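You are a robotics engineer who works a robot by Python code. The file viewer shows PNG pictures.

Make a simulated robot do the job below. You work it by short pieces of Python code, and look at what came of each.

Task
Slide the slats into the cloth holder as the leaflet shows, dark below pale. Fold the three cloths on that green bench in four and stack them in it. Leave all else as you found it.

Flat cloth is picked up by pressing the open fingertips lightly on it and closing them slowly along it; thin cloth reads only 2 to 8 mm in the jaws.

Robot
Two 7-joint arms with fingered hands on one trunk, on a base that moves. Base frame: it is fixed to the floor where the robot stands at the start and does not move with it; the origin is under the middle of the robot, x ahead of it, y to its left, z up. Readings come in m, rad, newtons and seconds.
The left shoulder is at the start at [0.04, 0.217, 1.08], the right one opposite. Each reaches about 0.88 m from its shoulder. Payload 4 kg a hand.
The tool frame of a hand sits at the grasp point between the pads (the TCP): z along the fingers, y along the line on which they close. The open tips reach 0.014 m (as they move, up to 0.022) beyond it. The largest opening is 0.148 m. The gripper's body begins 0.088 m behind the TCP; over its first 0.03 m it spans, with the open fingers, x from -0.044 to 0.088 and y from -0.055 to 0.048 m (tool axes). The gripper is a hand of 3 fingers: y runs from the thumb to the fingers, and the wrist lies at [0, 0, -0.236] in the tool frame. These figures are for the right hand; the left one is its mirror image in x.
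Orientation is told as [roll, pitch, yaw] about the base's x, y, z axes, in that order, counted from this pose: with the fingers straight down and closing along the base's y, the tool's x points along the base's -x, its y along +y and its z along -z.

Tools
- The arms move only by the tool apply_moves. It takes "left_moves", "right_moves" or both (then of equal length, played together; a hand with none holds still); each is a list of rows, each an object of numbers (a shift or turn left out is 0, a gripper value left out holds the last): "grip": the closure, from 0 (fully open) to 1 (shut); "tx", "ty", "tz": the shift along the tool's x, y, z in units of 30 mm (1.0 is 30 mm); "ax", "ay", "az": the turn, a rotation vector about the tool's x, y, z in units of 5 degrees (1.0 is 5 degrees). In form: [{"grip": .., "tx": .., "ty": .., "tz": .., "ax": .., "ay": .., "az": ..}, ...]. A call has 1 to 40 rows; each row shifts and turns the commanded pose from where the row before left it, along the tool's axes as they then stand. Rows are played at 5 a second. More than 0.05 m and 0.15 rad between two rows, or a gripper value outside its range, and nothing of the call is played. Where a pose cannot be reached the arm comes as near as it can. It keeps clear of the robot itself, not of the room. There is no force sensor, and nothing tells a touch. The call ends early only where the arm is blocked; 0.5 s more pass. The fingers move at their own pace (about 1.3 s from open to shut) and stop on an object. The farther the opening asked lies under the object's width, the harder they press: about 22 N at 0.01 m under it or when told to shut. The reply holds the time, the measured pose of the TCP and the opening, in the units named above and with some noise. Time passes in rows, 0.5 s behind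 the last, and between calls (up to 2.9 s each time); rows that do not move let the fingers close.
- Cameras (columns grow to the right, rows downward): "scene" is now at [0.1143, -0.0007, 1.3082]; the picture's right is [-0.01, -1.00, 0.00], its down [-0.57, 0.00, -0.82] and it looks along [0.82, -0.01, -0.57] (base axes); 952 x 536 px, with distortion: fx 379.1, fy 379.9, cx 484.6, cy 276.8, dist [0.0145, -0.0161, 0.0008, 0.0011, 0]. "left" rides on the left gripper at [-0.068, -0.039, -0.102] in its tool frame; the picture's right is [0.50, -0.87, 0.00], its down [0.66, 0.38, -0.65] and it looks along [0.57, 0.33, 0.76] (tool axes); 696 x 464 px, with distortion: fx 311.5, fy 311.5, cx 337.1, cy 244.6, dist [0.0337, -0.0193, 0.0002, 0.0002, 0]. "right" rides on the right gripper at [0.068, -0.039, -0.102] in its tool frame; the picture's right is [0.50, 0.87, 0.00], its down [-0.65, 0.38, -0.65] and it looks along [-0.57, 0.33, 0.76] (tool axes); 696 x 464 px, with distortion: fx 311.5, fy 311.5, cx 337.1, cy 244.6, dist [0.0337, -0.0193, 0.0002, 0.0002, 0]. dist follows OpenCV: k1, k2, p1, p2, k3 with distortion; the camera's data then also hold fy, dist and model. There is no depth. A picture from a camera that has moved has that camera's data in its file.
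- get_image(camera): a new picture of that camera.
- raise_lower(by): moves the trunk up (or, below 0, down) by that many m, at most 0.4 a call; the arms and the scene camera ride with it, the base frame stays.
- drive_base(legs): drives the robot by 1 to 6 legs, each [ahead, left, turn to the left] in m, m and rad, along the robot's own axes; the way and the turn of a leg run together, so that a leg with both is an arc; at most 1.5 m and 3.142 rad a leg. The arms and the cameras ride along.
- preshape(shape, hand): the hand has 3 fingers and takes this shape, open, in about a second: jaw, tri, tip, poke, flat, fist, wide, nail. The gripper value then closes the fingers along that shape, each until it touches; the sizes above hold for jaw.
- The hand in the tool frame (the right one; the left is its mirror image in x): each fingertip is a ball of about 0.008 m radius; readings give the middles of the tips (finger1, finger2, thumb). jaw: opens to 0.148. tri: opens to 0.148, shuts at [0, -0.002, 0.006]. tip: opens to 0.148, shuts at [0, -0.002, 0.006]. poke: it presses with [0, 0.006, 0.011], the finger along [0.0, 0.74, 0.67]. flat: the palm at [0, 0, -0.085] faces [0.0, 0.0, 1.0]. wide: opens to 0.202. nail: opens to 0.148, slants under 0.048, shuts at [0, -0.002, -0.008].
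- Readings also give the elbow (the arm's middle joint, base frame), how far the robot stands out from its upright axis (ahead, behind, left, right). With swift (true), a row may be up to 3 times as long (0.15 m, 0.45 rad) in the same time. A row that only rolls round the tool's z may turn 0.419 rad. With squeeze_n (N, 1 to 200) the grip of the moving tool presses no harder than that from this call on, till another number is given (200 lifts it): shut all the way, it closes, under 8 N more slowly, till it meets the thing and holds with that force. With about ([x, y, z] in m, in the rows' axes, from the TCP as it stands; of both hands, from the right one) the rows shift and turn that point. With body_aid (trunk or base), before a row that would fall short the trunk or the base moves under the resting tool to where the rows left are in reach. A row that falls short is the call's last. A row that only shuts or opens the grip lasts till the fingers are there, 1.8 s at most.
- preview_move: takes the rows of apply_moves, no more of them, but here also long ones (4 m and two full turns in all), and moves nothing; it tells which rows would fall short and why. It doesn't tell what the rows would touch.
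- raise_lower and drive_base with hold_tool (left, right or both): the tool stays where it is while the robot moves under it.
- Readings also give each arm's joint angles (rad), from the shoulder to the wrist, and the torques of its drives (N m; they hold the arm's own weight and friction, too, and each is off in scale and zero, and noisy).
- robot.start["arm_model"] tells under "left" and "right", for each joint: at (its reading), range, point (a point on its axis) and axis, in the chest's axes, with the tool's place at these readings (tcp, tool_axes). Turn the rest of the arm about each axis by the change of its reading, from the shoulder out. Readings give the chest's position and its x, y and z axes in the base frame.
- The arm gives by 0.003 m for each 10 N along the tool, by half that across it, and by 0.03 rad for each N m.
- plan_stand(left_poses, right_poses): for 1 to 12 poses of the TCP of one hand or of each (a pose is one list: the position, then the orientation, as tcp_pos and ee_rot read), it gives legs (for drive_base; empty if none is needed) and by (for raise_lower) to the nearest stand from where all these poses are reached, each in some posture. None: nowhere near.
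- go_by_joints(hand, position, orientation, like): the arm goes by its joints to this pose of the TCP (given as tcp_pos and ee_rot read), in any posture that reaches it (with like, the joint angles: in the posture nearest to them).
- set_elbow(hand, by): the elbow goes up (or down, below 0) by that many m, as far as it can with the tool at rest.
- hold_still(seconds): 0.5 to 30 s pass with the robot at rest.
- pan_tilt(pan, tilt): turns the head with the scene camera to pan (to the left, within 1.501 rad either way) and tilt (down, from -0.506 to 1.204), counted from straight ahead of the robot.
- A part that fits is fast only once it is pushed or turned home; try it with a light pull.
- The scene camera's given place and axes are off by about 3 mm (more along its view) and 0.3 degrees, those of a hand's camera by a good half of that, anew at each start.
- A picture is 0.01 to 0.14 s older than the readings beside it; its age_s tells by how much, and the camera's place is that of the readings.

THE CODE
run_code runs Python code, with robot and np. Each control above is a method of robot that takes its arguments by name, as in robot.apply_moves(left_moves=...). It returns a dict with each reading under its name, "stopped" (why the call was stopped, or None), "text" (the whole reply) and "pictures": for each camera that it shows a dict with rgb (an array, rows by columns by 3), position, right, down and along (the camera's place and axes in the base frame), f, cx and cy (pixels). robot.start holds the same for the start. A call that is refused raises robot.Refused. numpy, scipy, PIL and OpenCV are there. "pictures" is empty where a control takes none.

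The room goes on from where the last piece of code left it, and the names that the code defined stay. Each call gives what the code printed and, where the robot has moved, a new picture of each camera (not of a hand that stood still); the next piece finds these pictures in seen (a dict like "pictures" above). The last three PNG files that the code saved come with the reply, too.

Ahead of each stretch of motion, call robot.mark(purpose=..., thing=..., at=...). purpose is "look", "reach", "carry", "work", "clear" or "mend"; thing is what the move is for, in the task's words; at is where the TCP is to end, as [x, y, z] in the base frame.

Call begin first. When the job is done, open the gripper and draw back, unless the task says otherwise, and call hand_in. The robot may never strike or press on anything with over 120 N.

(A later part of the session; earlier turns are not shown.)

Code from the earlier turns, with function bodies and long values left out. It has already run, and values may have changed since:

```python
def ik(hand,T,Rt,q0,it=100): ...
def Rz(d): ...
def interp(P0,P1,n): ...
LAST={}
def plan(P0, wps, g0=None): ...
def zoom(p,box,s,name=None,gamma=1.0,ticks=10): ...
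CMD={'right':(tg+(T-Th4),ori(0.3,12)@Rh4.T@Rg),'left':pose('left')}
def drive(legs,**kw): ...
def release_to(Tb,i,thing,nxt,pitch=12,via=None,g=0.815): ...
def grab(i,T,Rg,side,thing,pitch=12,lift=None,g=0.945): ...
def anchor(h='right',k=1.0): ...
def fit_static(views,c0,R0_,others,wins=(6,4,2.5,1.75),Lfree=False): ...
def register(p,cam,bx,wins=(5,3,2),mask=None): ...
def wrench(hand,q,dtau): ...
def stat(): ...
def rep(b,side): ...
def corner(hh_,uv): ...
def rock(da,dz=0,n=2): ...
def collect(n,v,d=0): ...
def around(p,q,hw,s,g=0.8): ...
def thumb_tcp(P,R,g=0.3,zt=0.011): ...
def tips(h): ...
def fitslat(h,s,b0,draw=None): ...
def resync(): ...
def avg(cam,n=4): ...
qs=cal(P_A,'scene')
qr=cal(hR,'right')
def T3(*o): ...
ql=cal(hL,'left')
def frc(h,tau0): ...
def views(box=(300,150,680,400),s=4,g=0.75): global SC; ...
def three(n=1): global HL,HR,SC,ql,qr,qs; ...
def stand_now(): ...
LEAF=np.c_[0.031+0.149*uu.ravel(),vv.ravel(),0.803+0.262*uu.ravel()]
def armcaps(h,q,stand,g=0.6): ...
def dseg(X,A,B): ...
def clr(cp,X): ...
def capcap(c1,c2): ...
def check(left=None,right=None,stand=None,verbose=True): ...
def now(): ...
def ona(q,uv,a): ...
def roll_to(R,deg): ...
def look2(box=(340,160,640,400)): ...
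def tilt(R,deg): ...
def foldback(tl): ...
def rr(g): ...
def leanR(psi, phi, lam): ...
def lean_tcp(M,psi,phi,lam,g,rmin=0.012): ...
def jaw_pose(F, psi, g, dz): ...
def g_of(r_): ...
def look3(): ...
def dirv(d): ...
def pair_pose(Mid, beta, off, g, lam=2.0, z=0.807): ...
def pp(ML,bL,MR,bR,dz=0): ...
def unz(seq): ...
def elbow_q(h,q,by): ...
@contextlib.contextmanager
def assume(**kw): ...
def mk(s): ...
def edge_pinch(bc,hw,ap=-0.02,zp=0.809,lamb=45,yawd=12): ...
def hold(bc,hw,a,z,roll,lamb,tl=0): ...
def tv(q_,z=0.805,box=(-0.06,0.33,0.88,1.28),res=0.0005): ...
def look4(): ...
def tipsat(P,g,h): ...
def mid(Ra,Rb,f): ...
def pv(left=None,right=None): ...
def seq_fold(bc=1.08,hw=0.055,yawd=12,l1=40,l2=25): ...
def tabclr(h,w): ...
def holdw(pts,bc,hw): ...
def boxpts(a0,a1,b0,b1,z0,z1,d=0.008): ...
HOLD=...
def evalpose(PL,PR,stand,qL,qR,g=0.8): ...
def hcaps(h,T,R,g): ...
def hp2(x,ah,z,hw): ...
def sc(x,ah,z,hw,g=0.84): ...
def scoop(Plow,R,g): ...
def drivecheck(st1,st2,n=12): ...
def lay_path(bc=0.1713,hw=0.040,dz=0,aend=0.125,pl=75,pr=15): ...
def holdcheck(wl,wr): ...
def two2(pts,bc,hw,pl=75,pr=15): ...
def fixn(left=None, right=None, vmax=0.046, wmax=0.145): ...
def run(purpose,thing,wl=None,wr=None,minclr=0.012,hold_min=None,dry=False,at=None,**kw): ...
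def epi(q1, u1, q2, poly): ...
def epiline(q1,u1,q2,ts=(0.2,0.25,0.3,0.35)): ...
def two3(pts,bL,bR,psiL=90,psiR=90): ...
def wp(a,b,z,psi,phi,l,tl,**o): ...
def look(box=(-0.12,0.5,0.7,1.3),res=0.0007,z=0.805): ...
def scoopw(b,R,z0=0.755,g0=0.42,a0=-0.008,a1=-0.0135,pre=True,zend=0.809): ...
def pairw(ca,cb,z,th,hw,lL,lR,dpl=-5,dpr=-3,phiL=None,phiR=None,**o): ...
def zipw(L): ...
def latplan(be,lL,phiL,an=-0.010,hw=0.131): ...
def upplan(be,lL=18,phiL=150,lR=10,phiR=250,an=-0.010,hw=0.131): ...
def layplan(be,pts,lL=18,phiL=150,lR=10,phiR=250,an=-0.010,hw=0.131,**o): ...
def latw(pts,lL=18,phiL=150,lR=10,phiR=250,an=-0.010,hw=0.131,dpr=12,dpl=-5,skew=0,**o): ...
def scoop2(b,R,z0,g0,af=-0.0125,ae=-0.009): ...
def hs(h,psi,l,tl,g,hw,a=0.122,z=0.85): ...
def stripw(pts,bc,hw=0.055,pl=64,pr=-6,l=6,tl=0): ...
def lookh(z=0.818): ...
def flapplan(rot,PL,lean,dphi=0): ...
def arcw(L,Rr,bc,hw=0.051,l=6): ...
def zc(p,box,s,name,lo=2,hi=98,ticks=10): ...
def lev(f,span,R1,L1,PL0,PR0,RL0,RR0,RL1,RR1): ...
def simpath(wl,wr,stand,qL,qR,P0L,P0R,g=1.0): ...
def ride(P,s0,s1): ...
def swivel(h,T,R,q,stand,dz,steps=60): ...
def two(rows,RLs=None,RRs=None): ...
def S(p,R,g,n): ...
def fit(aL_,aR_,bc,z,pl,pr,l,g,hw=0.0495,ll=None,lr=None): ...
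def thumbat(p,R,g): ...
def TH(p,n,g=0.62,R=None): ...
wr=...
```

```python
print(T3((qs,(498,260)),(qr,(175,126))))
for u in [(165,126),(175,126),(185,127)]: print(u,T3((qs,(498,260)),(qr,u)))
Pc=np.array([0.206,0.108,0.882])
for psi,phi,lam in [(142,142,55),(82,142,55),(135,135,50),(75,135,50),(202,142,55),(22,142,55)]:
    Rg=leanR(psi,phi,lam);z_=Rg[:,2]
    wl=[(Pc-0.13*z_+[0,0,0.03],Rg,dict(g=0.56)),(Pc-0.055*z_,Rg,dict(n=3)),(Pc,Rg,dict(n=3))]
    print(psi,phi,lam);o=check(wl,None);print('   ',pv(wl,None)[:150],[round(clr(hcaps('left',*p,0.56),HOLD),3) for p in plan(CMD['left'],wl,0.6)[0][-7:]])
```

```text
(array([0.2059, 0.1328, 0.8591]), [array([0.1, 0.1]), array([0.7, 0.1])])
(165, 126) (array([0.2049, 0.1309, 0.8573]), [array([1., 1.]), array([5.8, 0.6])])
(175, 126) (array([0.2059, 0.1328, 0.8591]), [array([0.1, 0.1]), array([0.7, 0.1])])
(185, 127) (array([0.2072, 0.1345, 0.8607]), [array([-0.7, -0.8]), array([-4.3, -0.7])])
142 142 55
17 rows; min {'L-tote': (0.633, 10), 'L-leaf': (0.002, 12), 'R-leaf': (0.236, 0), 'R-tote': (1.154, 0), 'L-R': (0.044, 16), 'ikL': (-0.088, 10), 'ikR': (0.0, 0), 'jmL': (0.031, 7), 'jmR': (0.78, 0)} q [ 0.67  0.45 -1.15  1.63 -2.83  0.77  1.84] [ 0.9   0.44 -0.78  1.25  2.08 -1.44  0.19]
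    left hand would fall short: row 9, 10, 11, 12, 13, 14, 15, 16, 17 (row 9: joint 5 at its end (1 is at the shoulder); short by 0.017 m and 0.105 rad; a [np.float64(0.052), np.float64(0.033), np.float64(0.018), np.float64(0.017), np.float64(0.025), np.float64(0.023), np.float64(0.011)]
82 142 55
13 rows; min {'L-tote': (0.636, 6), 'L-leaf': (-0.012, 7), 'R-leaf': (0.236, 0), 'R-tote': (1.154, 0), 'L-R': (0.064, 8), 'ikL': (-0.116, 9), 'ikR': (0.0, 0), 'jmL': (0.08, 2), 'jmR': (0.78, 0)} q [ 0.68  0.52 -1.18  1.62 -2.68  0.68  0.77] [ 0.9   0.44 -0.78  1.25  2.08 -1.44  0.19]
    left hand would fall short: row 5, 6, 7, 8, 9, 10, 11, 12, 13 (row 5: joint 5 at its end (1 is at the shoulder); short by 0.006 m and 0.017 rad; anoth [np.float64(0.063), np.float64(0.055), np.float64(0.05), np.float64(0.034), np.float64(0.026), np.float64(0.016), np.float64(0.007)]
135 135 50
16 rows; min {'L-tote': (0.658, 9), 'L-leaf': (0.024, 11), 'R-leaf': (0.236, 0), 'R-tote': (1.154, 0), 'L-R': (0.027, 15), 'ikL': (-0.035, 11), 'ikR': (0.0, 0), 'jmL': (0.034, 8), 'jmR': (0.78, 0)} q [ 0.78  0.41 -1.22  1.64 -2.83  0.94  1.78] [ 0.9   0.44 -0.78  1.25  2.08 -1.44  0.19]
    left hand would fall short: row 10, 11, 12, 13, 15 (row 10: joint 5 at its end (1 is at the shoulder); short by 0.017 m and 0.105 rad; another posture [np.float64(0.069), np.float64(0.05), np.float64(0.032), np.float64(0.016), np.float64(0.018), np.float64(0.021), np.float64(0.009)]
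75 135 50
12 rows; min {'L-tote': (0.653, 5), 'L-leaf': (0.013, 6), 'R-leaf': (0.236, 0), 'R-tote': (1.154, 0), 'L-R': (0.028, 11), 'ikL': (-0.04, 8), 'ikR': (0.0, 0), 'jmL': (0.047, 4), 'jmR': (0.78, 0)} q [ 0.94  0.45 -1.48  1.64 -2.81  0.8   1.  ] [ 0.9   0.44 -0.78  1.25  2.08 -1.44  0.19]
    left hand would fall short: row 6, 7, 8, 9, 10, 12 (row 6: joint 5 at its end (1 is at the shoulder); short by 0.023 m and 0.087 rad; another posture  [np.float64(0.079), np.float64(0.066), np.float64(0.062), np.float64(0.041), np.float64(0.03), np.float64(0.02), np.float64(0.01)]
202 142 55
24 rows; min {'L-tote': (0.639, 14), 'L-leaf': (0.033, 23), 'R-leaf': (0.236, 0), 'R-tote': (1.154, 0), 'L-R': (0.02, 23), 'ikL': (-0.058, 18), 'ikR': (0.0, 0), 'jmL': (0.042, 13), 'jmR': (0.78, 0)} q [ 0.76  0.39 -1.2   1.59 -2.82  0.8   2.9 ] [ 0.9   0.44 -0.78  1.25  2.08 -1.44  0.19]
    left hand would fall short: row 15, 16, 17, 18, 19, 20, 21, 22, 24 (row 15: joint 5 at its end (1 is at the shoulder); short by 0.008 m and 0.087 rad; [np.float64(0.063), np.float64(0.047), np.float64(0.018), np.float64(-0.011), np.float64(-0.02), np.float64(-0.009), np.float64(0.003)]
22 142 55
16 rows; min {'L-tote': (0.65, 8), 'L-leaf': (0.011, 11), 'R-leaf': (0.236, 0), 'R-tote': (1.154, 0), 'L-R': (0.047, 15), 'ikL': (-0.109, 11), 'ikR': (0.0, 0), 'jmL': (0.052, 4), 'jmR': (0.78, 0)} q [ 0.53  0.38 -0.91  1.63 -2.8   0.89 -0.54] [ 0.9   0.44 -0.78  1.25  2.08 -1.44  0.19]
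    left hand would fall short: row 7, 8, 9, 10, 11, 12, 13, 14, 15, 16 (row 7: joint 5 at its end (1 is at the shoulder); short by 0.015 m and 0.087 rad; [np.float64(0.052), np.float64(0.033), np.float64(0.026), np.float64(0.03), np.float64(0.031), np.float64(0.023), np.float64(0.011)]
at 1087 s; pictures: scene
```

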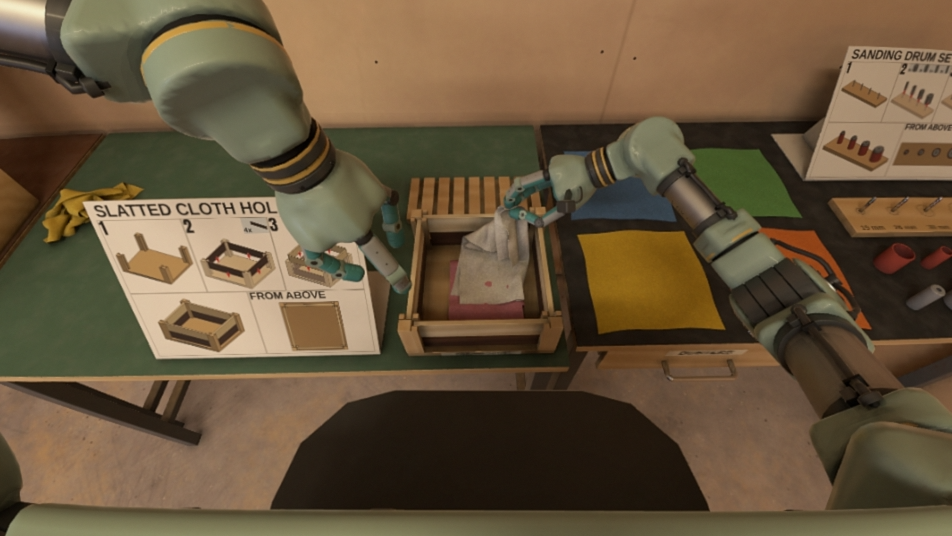

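```python
def quick(h,T,R,g,stand=None,q=None,P0=None):
    stand=stand or stand_now();Rc=Rz(stand[3]);c=np.array(stand[:3]);q=np.array(LAST[h+'_joint angles']) if q is None else q
    for T_,R_ in interp(P0 or CMD[h],(T,R),8): q,e=ik(h,Rc.T@(T_-c),Rc.T@R_,q,30)
    return q,e,armcaps(h,q,stand,g)
s0=stand_now();cr=armcaps('right',LAST['right_joint angles'],s0,1)
for phi,lam in [(115,50),(120,50),(125,45),(125,50),(130,40),(130,45),(120,58),(110,58)]:
  for dp in (0,-60):
    Rg=leanR(phi+dp,phi,lam);out=[]
    for T in (Pc-0.05*Rg[:,2],Pc):
        q,e,ca=quick('left',T,Rg,0.56);out.append([e,q[4],clr(ca,LEAF),capcap(ca,cr),clr(hcaps('left',T,Rg,0.56),HOLD)])
    print(phi,lam,dp,np.round(out,3).tolist())
```

```text
115 50 0 [[0.0, -2.274, 0.008, 0.036, 0.003], [0.0, -2.215, 0.01, 0.022, 0.009]]
115 50 -60 [[0.0, -2.45, 0.008, 0.015, 0.052], [0.0, -2.426, 0.012, 0.003, 0.021]]
120 50 0 [[0.0, -2.55, 0.025, 0.035, 0.004], [0.0, -2.503, 0.021, 0.02, 0.009]]
120 50 -60 [[0.0, -2.706, 0.025, 0.017, 0.051], [0.0, -2.678, 0.022, 0.004, 0.018]]
125 45 0 [[0.0, -2.647, 0.051, 0.027, 0.021], [0.0, -2.608, 0.036, 0.015, 0.007]]
125 45 -60 [[0.0, -2.731, 0.051, 0.012, 0.045], [0.0, -2.696, 0.038, 0.003, 0.015]]
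125 50 0 [[0.0, -2.758, 0.042, 0.033, 0.007], [0.0, -2.714, 0.031, 0.019, 0.008]]
125 50 -60 [[0.0, -2.773, 0.042, 0.019, 0.047], [0.0, -2.75, 0.032, 0.006, 0.015]]
130 40 0 [[0.0, -2.654, 0.069, 0.019, 0.039], [0.0, -2.623, 0.048, 0.01, 0.006]]
130 40 -60 [[0.0, -2.686, 0.072, 0.007, 0.039], [0.0, -2.651, 0.052, 0.001, 0.013]]
130 45 0 [[0.0, -2.797, 0.066, 0.026, 0.024], [0.0, -2.759, 0.044, 0.013, 0.007]]
130 45 -60 [[0.0, -2.788, 0.066, 0.014, 0.041], [0.0, -2.756, 0.044, 0.004, 0.013]]
120 58 0 [[0.0, -2.646, 0.009, 0.042, -0.014], [0.0, -2.593, 0.011, 0.028, 0.012]]
120 58 -60 [[0.0, -2.745, 0.009, 0.027, 0.032], [0.0, -2.725, 0.011, 0.01, 0.017]]
110 58 0 [[0.0, -1.477, -0.028, 0.043, -0.02], [0.0, -1.404, -0.015, 0.031, 0.013]]
110 58 -60 [[0.0, -2.297, -0.028, 0.023, 0.026], [0.0, -2.327, -0.014, 0.007, 0.023]]
at 1087 s; pictures: none, as the robot has not moved
```

```python
dd=np.array([np.cos(np.radians(305)),np.sin(np.radians(305)),0]);nn=np.array([np.cos(np.radians(35)),np.sin(np.radians(35)),0])
Rg=leanR(126,125,45);zg=Rg[:,2]
Pb=0.034*dd+0.222*nn+[0,0,0.878];Pc=Pb-0.006*zg;print(Pc)
wl=[(np.array([0.09,0.225,1.02]),leanR(105,122,25),dict(n=5,g=0.6)),(Pc-0.10*zg+[0,0,0.012],leanR(122,125,40),dict(n=4,g=0.56)),(Pc-0.05*zg+0.012*(-dd),Rg,dict(n=4,g=0.56)),(None,None,dict(n=2))]
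if run('mend','grey cloth (left corner)',wl,None,minclr=0.012,hold_min=0.005):
    three(8);print(tips('left'))
    zoom(SC,(420,185,560,325),7,'b.png',gamma=0.8)
    zoom(HL,(170,40,520,340),3,'a.png',gamma=0.7,ticks=20)
```

```text
[0.1989 0.103  0.8822]
15 rows; min {'L-tote': (0.72, 12), 'L-leaf': (0.035, 7), 'R-leaf': (0.236, 0), 'R-tote': (1.154, 0), 'L-R': (0.038, 11), 'ikL': (-0.0, 2), 'ikR': (0.0, 0), 'jmL': (0.146, 12), 'jmR': (0.78, 0)} q [ 1.28  0.52 -1.84  1.84 -2.72  0.71  2.26] [ 0.9   0.44 -0.78  1.25  2.08 -1.44  0.19]
holder [0.019]
left [0.1699 0.1431 0.9148] [  0.88  44.84 126.35] gap 0.0645 q [ 1.27  0.53 -1.82  1.87 -2.74  0.74  2.24]
   err mm [-1.9  1.3 -2.8] deg [0.17 0.02 0.02]
[[0.1422 0.1479 0.886 ]
 [0.1704 0.1078 0.9353]
 [0.2052 0.1637 0.9099]]
at 1091 s; pictures: scene, left, b.png, a.png
```

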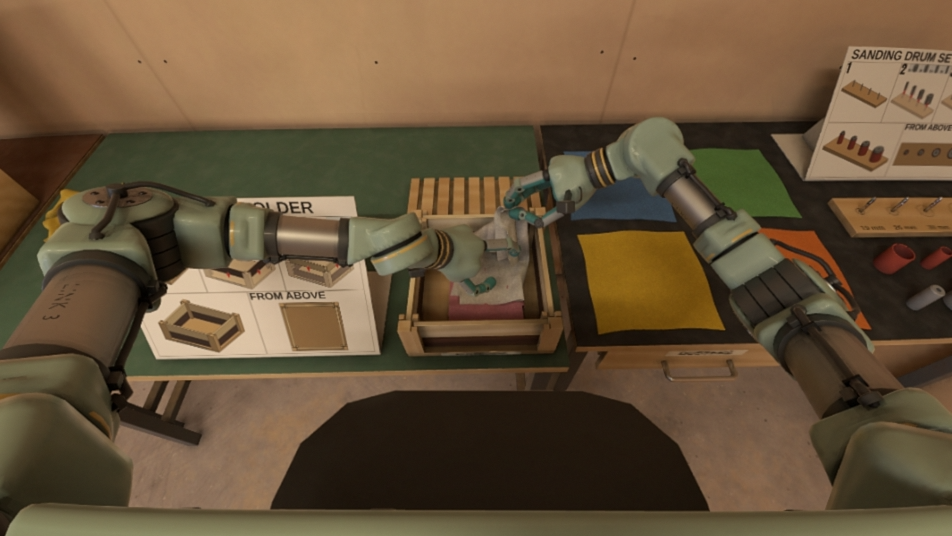

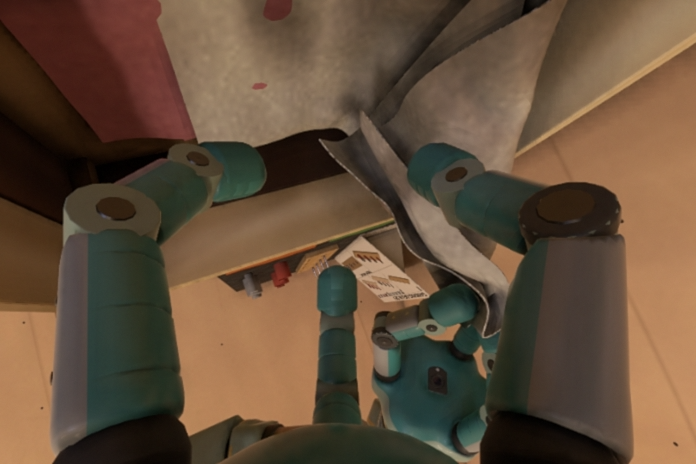

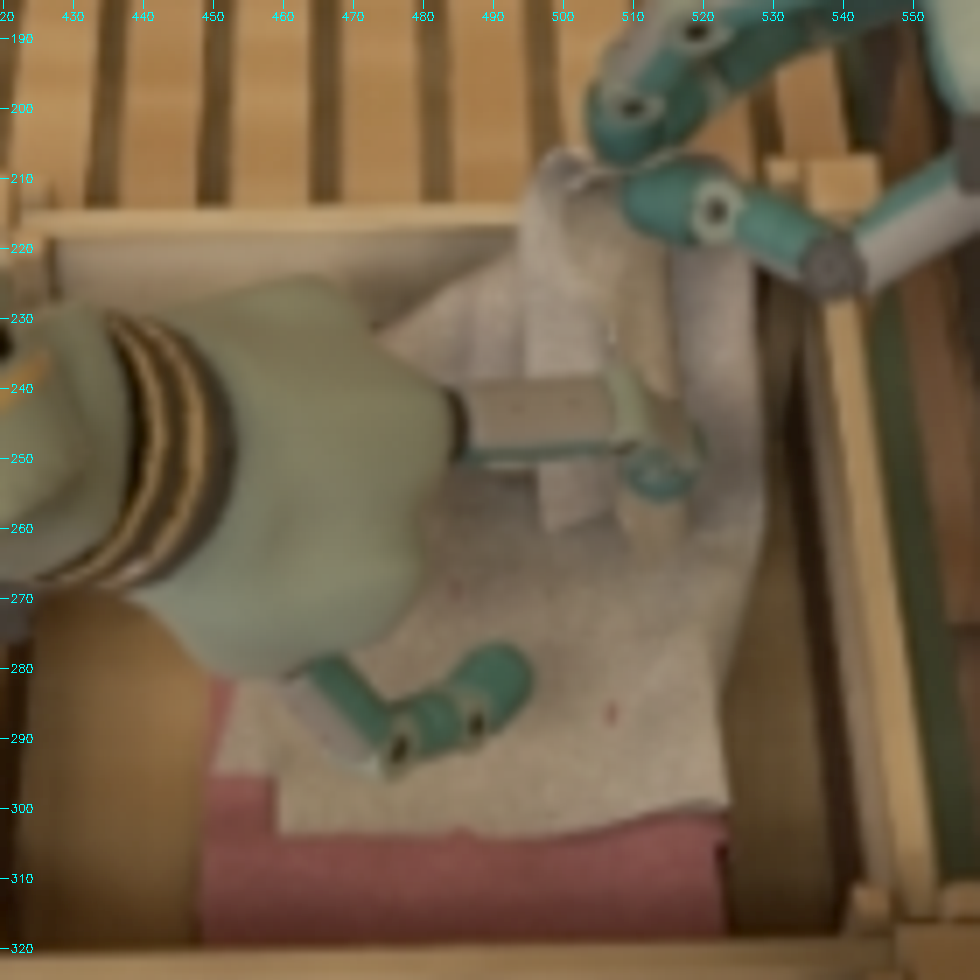

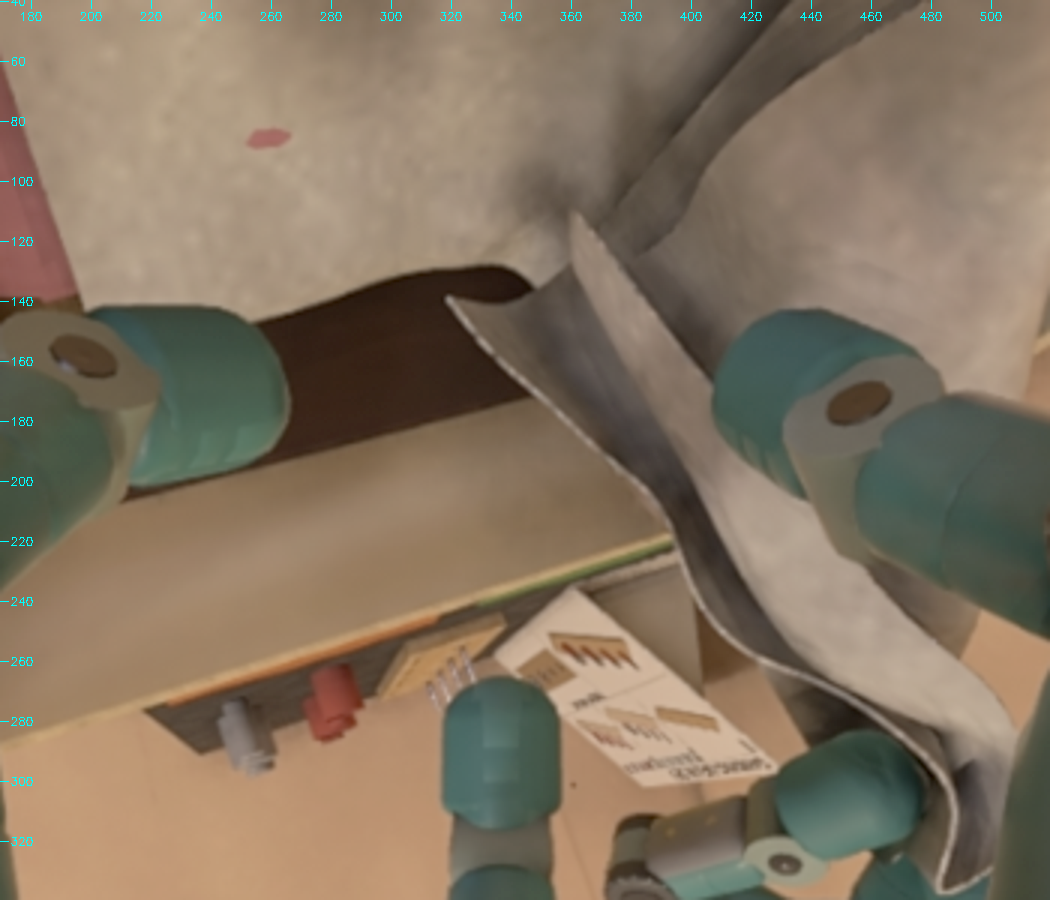

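```python
def dn(X): return np.round([X@dd,X@nn,X[2]],4)
Ci,e=T3((qs,(512,266)),(qr,(114,127)),(ql,(319,138)));print('inner',Ci,dn(Ci),e)
Co,e=T3((qs,(498,260)),(qr,(175,126)),(ql,(361,109)));print('outer',Co,dn(Co),e)
ih=[(319,138),(332,155),(350,175),(385,203),(402,240),(420,257),(470,285)]
for u in [(145,129),(170,134),(200,143),(250,152)]: X,e=epi(qr,u,ql,ih);print('ih',u,dn(X),e)
oh=[(361,109),(380,130),(408,168),(440,207),(470,245),(500,275)]
for u in [(200,128),(225,131),(260,137),(300,148)]: X,e=epi(qr,u,ql,oh);print('oh',u,dn(X),e)
for u in [(114,150),(116,172),(130,186)]: X,e=epi(qr,u,ql,[(319,138),(333,141),(347,137),(360,128)]);print('is',u,dn(X),e)
for t in tips('left'): print(dn(t),dn(t+Pc-CMD['left'][0]))
```

```text
inner [0.1903 0.1062 0.8574] [0.0222 0.2168 0.8574] [array([-0.5,  1. ]), array([0.5, 2.1]), array([1.9, 2.2])]
outer [0.2059 0.1328 0.8599] [0.0093 0.2448 0.8599] [array([0.1, 0.2]), array([0.9, 0.4]), array([-0.1,  0.3])]
ih (145, 129) [0.0203 0.2234 0.8777] 0.4
ih (170, 134) [0.0208 0.2296 0.8913] 0.1
ih (200, 143) [0.0228 0.237  0.9066] 0.3
ih (250, 152) [0.025  0.2433 0.9381] 0.4
oh (200, 128) [0.0089 0.2503 0.877 ] 0.5
oh (225, 131) [0.0096 0.2544 0.8959] 0.4
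oh (260, 137) [0.011  0.2609 0.9185] 0.6
oh (300, 148) [0.0146 0.2674 0.9425] 0.3
is (114, 150) [0.0325 0.2188 0.855 ] 0.3
is (116, 172) [0.0434 0.2224 0.8521] 0.1
is (130, 186) [0.0492 0.2307 0.8503] 0.3
[-0.0396  0.2013  0.886 ] [0.0078 0.2013 0.8506]
[0.0094 0.2014 0.9353] [0.0568 0.2014 0.8999]
[-0.0164  0.262   0.9099] [0.031  0.262  0.8745]
at 1091 s; pictures: none, as the robot has not moved
```

```python
Pb=0.035*dd+0.224*nn+[0,0,0.878];Pc=Pb-0.006*zg
wl=[(Pc,Rg,dict(n=4,g=0.56)),(Pc-0.006*nn-[0,0,0.002],None,dict(n=4,g=0.85)),(None,None,dict(n=2,g=1.0)),(None,None,dict(n=2))]
if run('mend','grey cloth (left corner)',wl,None,minclr=0.008,hold_min=0.003):
    three(8);print(tips('left'))
    zoom(SC,(420,185,560,325),7,'b.png',gamma=0.8)
    zoom(HL,(170,40,520,340),3,'a.png',gamma=0.7,ticks=20)
```

```text
12 rows; min {'L-tote': (0.729, 0), 'L-leaf': (0.04, 3), 'R-leaf': (0.237, 0), 'R-tote': (1.155, 0), 'L-R': (0.015, 3), 'ikL': (-0.0, 5), 'ikR': (0.0, 0), 'jmL': (0.161, 0), 'jmR': (0.782, 0)} q [ 1.21  0.38 -1.83  1.62 -2.68  0.64  2.22] [ 0.9   0.44 -0.78  1.25  2.08 -1.44  0.19]
holder [-0.001]
NOT RUN
at 1091 s; pictures: scene
```

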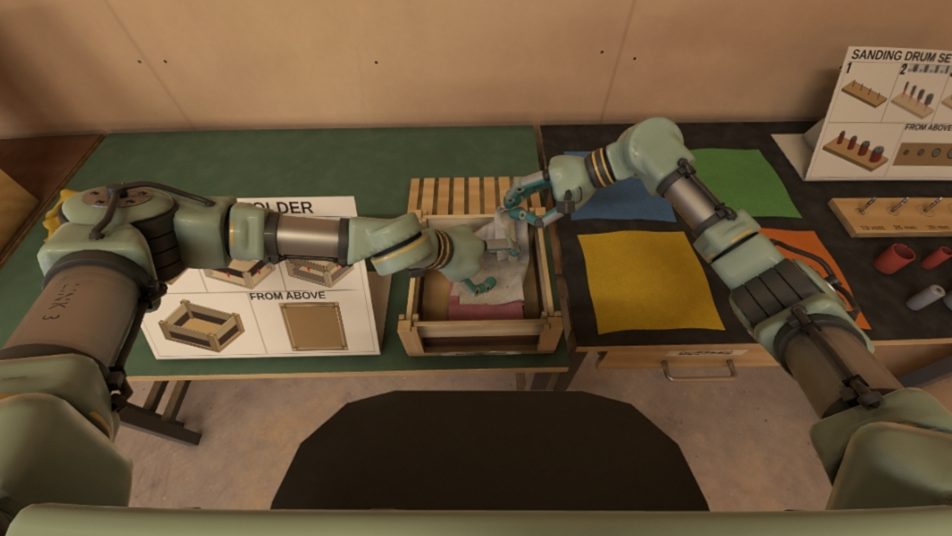

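```python
hc=holdcheck(wl,[(None,None,dict(n=1))])[0];print(hc)
if hc.min()>0.003 and run('mend','grey cloth (left corner)',wl,None,minclr=0.008):
    three(8);print(tips('left'))
    zoom(SC,(420,185,560,325),7,'b.png',gamma=0.8)
    zoom(HL,(170,40,520,340),3,'a.png',gamma=0.7,ticks=20)
```

```text
[0.017 0.018 0.013 0.002 0.006 0.009 0.012 0.015 0.02  0.024 0.024 0.024]
at 1091 s; pictures: none, as the robot has not moved
```

```python
Pb=0.034*dd+0.224*nn+[0,0,0.878];Pc=Pb-0.006*zg;P0_=CMD['left'][0]
wl=[(Pc+0.22*(P0_-Pc),Rg,dict(n=3,g=0.56)),(Pc,Rg,dict(n=2,g=0.66)),(Pc-0.005*nn-[0,0,0.002],None,dict(n=3,g=0.85)),(None,None,dict(n=2,g=1.0)),(None,None,dict(n=2))]
hc=holdcheck(wl,[(None,None,dict(n=1))])[0];print(hc)
if hc.min()>0.004 and run('mend','grey cloth (left corner)',wl,None,minclr=0.008):
    three(8);print(tips('left'))
    zoom(SC,(420,185,560,325),7,'b.png',gamma=0.8)
    zoom(HL,(170,40,520,340),3,'a.png',gamma=0.7,ticks=20)
```

```text
[0.016 0.018 0.012 0.01  0.009 0.012 0.014 0.017 0.021 0.025 0.025 0.025]
12 rows; min {'L-tote': (0.729, 0), 'L-leaf': (0.041, 4), 'R-leaf': (0.237, 0), 'R-tote': (1.155, 0), 'L-R': (0.017, 4), 'ikL': (-0.0, 4), 'ikR': (0.0, 0), 'jmL': (0.161, 0), 'jmR': (0.782, 0)} q [ 1.21  0.38 -1.83  1.62 -2.68  0.63  2.22] [ 0.9   0.44 -0.78  1.25  2.08 -1.44  0.19]
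left [0.1947 0.1043 0.877 ] [  0.83  44.74 126.19] gap 0.0172 q [ 1.21  0.39 -1.82  1.64 -2.7   0.66  2.22]
   err mm [-1.7  3.  -3.2] deg [ 0.27  0.05 -0.11]
[[0.1903 0.1045 0.8725]
 [0.1943 0.0988 0.8798]
 [0.2051 0.1089 0.8752]]
at 1095 s; pictures: scene, left, b.png, a.png
```

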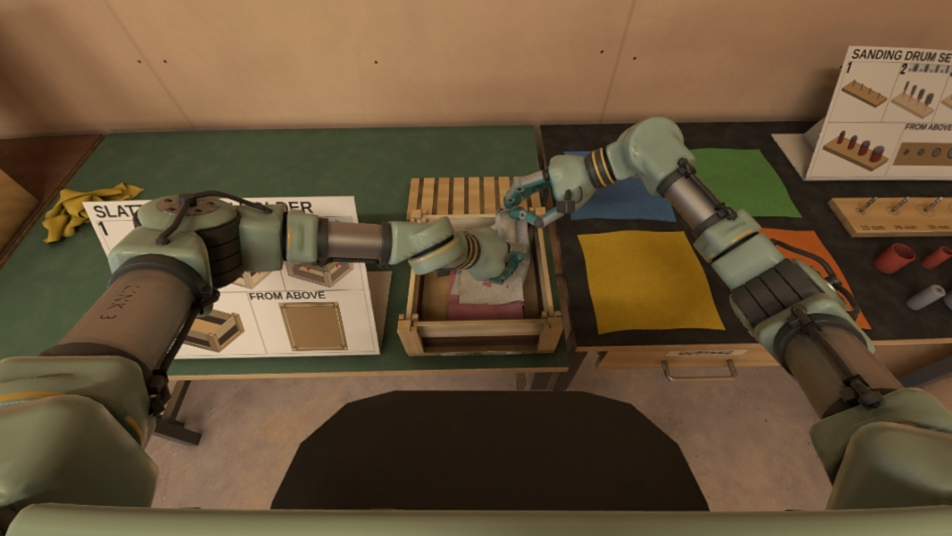

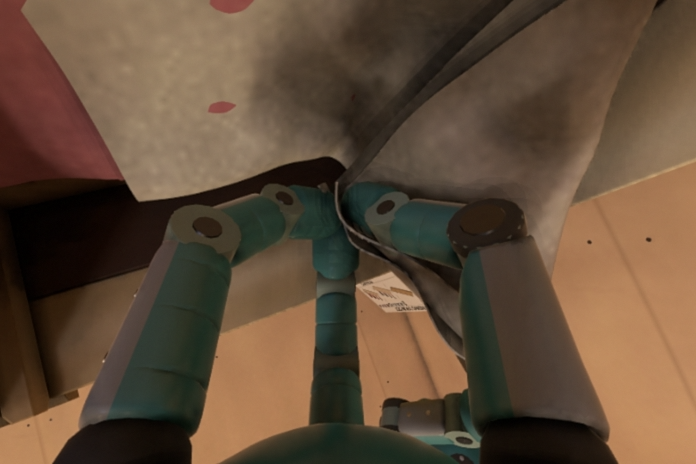

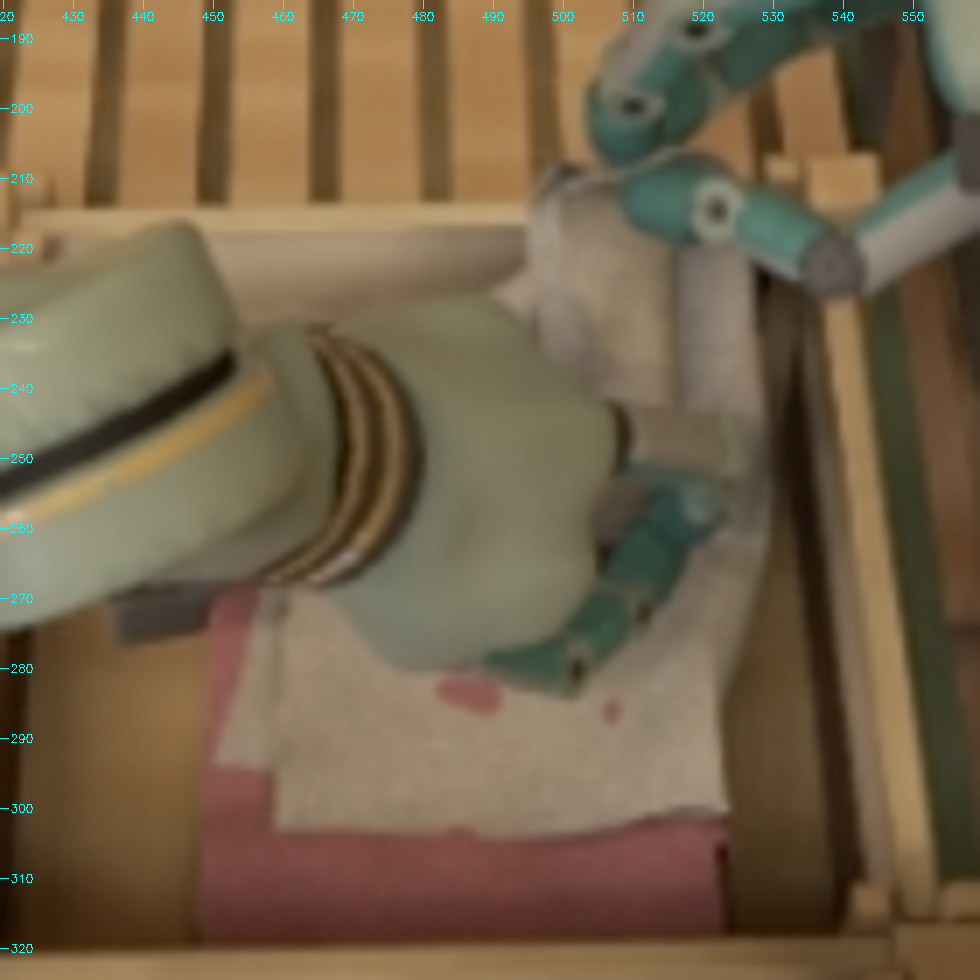

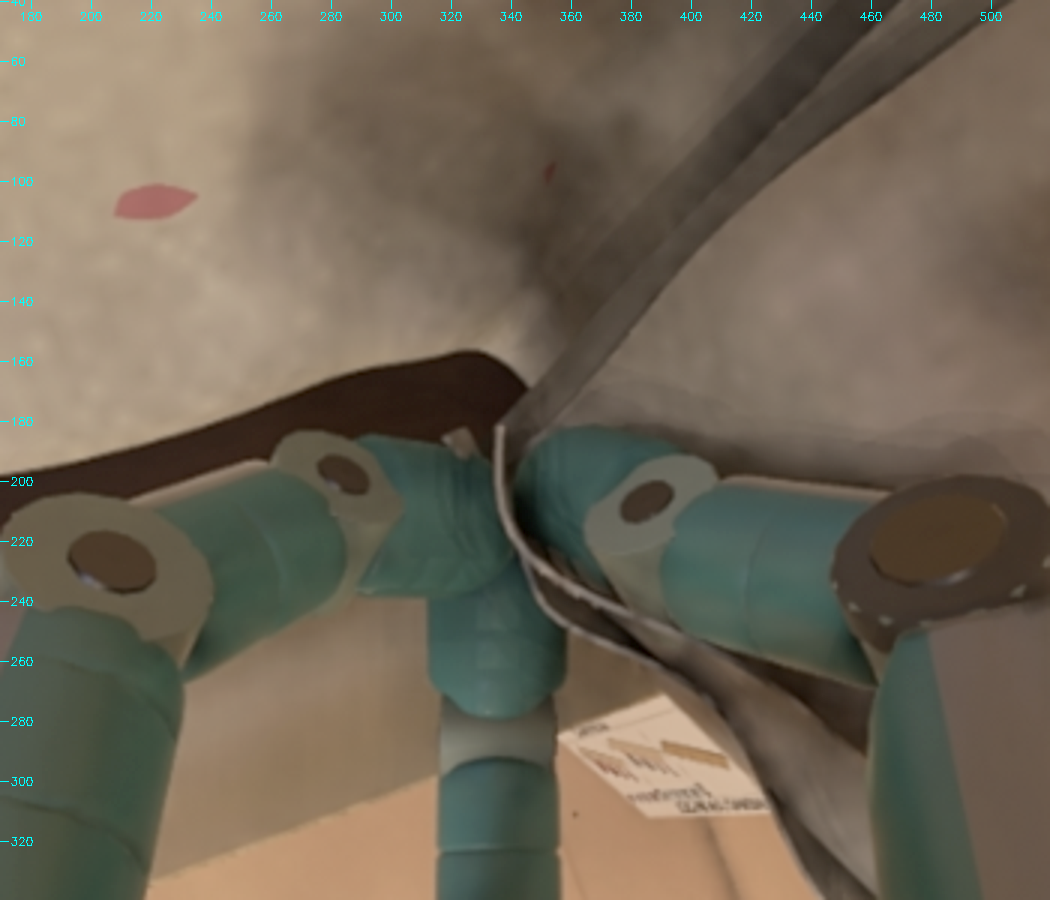

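```python
PL0,RL0=CMD['left'];PR0,RR0=CMD['right']
RL1=leanR(74,95,7);RR1=leanR(-32,268,7)
L1=np.array([0.246,0.2135,0.975]);R1=np.array([0.252,0.1105,0.962])
wl=[];wr=[]
for f in(0.2,0.4,0.6,0.8,1.0):
    l,r=lev(f,0.105,R1,L1,PL0,PR0,RL0,RR0,RL1,RR1);pr_=PR0+(R1-PR0)*f;sh=pr_-r[0]
    wl.append((l[0]+sh,mid(RL0,RL1,f),dict(n=3)));wr.append((pr_,mid(RR0,RR1,f**1.5),dict(n=3)))
wl.append((None,None,dict(n=2)));wr.append((None,None,dict(n=2)))
print([w[0].round(3) for w in wl[:5]]);hc=holdcheck(wl,wr);print(hc)
if min(h.min() for h in hc)>0.004 and run('mend','grey cloth (second fold)',wl,wr,minclr=0.006):
    three(6)
    zoom(SC,(420,185,560,325),7,'b.png',gamma=0.8)
```

```text
[array([0.198, 0.137, 0.885]), array([0.204, 0.17 , 0.898]), array([0.214, 0.196, 0.919]), array([0.229, 0.211, 0.946]), array([0.246, 0.215, 0.975])]
[array([0.022, 0.013, 0.009, 0.014, 0.023, 0.033, 0.04 , 0.041, 0.038, 0.043, 0.048, 0.048, 0.051, 0.055, 0.061, 0.061, 0.061]), array([0.056, 0.056, 0.056, 0.057, 0.058, 0.057, 0.056, 0.054, 0.053, 0.052, 0.051, 0.049, 0.048, 0.047, 0.046, 0.046, 0.046])]
17 rows; min {'L-tote': (0.761, 0), 'L-leaf': (0.018, 5), 'R-leaf': (0.198, 14), 'R-tote': (1.122, 14), 'L-R': (0.013, 14), 'ikL': (-0.0, 4), 'ikR': (-0.0, 1), 'jmL': (0.264, 5), 'jmR': (0.582, 14)} q [ 1.75  0.16 -2.26  1.17 -1.31  1.14  0.2 ] [ 1.26  0.18 -1.23  1.06  1.87 -1.91  0.4 ]
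left [0.2443 0.2151 0.9746] [-2.25  6.28 73.78] gap 0.0158 q [ 1.74  0.2  -2.19  1.22 -1.42  1.18  0.25]
   err mm [-1.6  0.6 -0.6] deg [ 0.32  0.18 -0.1 ]
right [0.2506 0.1125 0.9623] [  6.05   3.57 -31.85] gap 0.0155 q [ 1.27  0.19 -1.23  1.1   1.88 -1.92  0.44]
   err mm [-1.4  2.   0.3] deg [ 0.03  0.07 -0.03]
at 1099 s; pictures: scene, right, left, b.png
```

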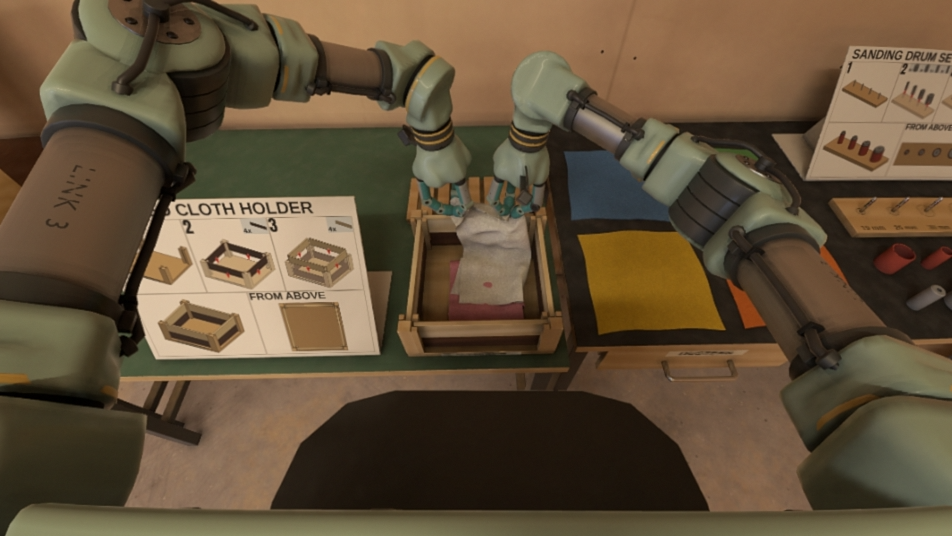

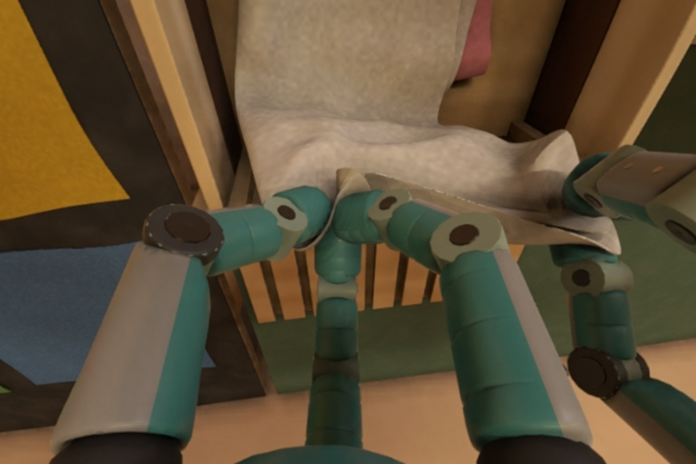

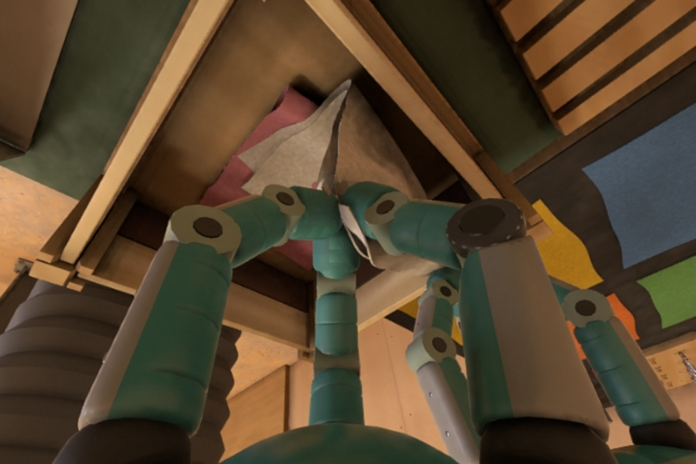

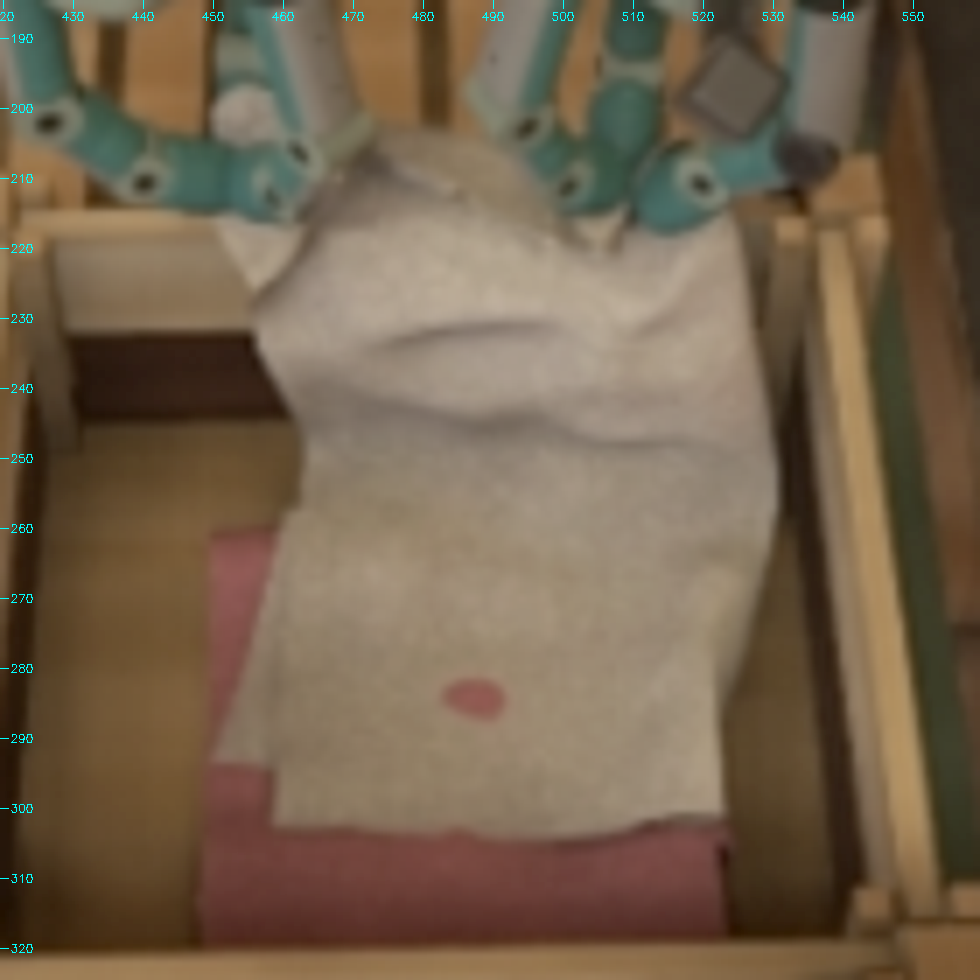

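```python
def st2(a,z,n,bc=0.163,hw=0.0515,da=0.0,dz=0.006,pl=74,pr=-32,l=7):
    return (np.array([a+da,bc+hw,z+dz]),leanR(pl,95,l),dict(n=n)),(np.array([a-da,bc-hw,z-dz]),leanR(pr,268,l),dict(n=n))
wl,wr=zipw([st2(0.205,1.025,4),st2(0.145,1.085,4),st2(0.10,1.108,3),st2(0.082,1.108,3)])
wl.append((None,None,dict(n=4)));wr.append((None,None,dict(n=4)))
if run('mend','grey cloth (second fold)',wl,wr,minclr=0.006):
    three(6)
    zoom(SC,(400,200,580,350),5.5,'a.png',gamma=0.8)
```

```text
18 rows; min {'L-tote': (0.87, 1), 'L-leaf': (0.069, 3), 'R-leaf': (0.185, 3), 'R-tote': (1.122, 0), 'L-R': (0.009, 8), 'ikL': (-0.0, 0), 'ikR': (-0.0, 11), 'jmL': (0.382, 0), 'jmR': (0.563, 13)} q [ 2.15  0.38 -2.12  1.97 -1.45  1.17  0.75] [ 1.56  0.44 -1.37  1.94  2.3  -2.    1.14]
left [0.0803 0.2164 1.1111] [-2.35  6.25 73.92] gap 0.0158 q [ 2.15  0.38 -2.12  1.98 -1.46  1.16  0.77]
   err mm [-1.7  1.9 -2.9] deg [0.32 0.08 0.04]
right [0.083  0.1144 1.1029] [  6.12   3.49 -32.04] gap 0.0155 q [ 1.56  0.44 -1.37  1.95  2.3  -2.01  1.16]
   err mm [1.  2.9 0.9] deg [ 0.04 -0.03 -0.23]
at 1102 s; pictures: scene, right, left, a.png
```

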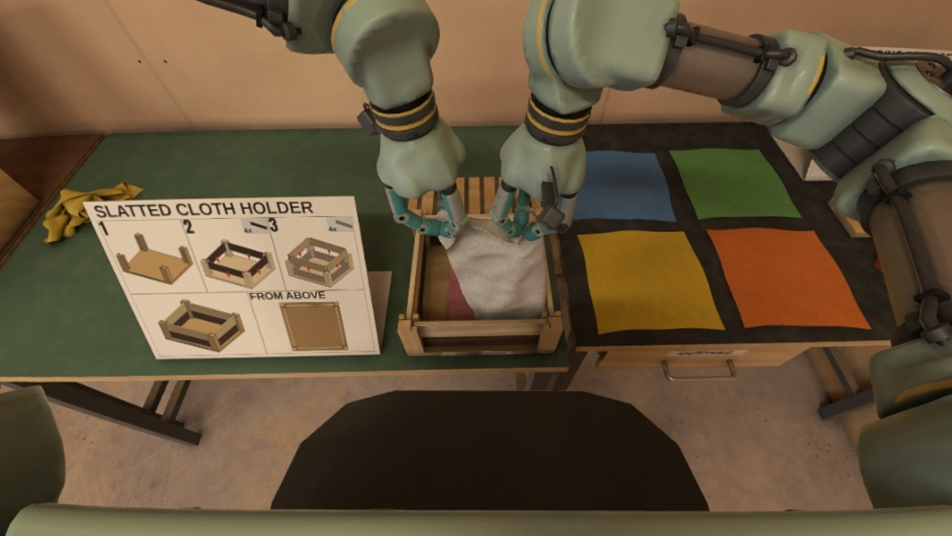

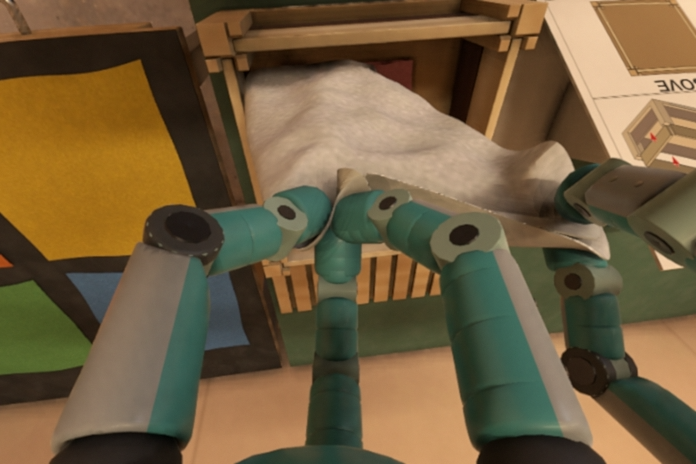

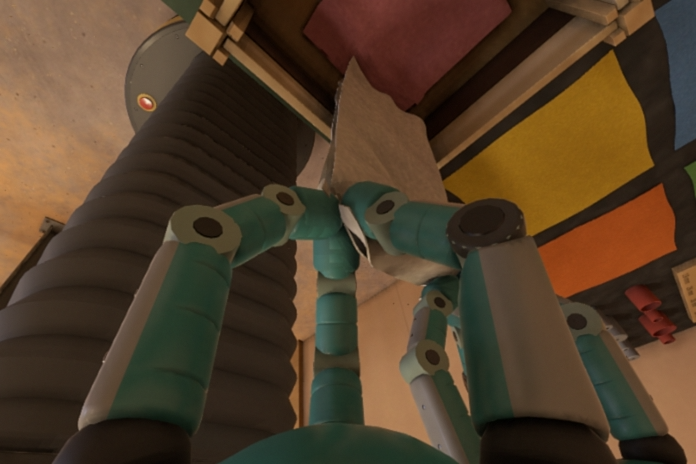

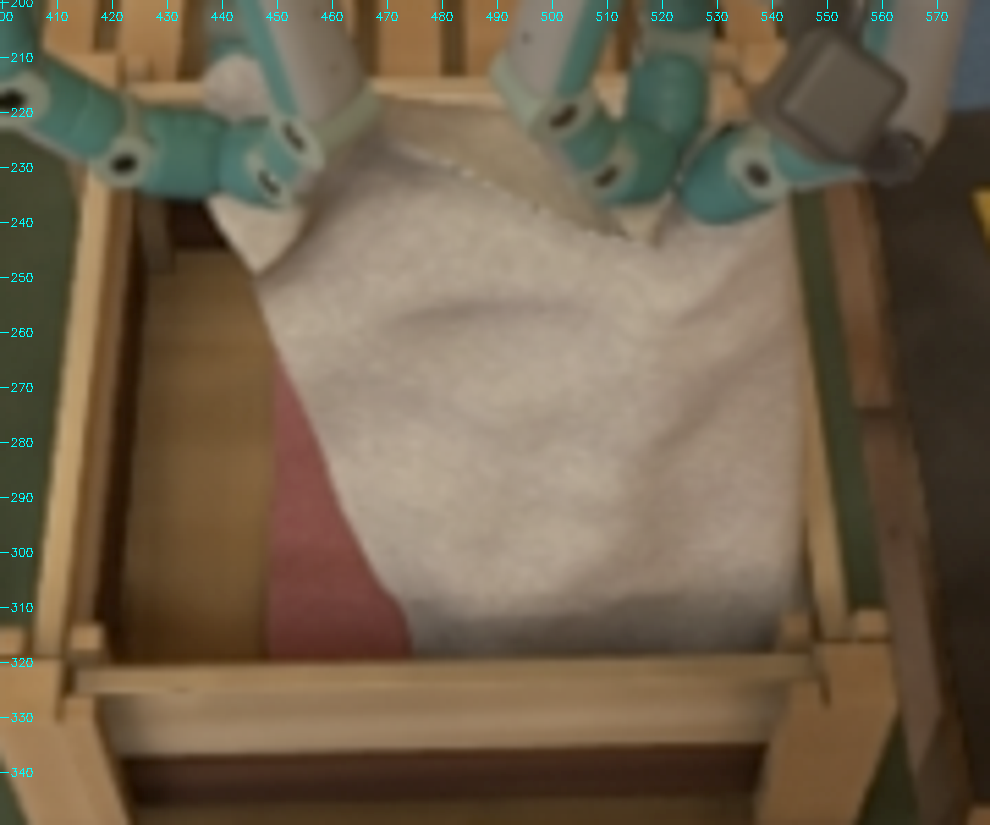

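```python
wl,wr=zipw([st2(0.086,1.112,3,bc=0.171,dz=0.013)])
wl.append((None,None,dict(n=6)));wr.append((None,None,dict(n=6)))
if run('mend','grey cloth (second fold)',wl,wr,minclr=0.006):
    three(6)
    zoom(SC,(400,200,580,350),5.5,'a.png',gamma=0.8)
    zoom(HR,(220,0,520,200),3.5,'b.png',gamma=0.7,ticks=20)
    zoom(HL,(260,0,520,200),3.5,'c.png',gamma=0.7,ticks=20)
```

```text
9 rows; min {'L-tote': (0.878, 2), 'L-leaf': (0.146, 2), 'R-leaf': (0.224, 2), 'R-tote': (1.128, 2), 'L-R': (0.011, 0), 'ikL': (-0.0, 0), 'ikR': (-0.0, 0), 'jmL': (0.444, 0), 'jmR': (0.57, 0)} q [ 2.16  0.4  -2.12  1.95 -1.43  1.19  0.7 ] [ 1.54  0.41 -1.37  1.91  2.28 -2.01  1.14]
left [0.0842 0.2234 1.1239] [-2.38  6.23 73.87] gap 0.0157 q [ 2.17  0.4  -2.12  1.97 -1.44  1.19  0.72]
   err mm [-1.8  0.9 -1.1] deg [ 0.33  0.05 -0.  ]
right [0.0852 0.1208 1.0997] [  6.11   3.47 -31.93] gap 0.0153 q [ 1.56  0.41 -1.37  1.93  2.29 -2.    1.16]
   err mm [-0.8  1.3  0.7] deg [ 0.03 -0.04 -0.12]
at 1104 s; pictures: scene, right, left, a.png, b.png, c.png
```

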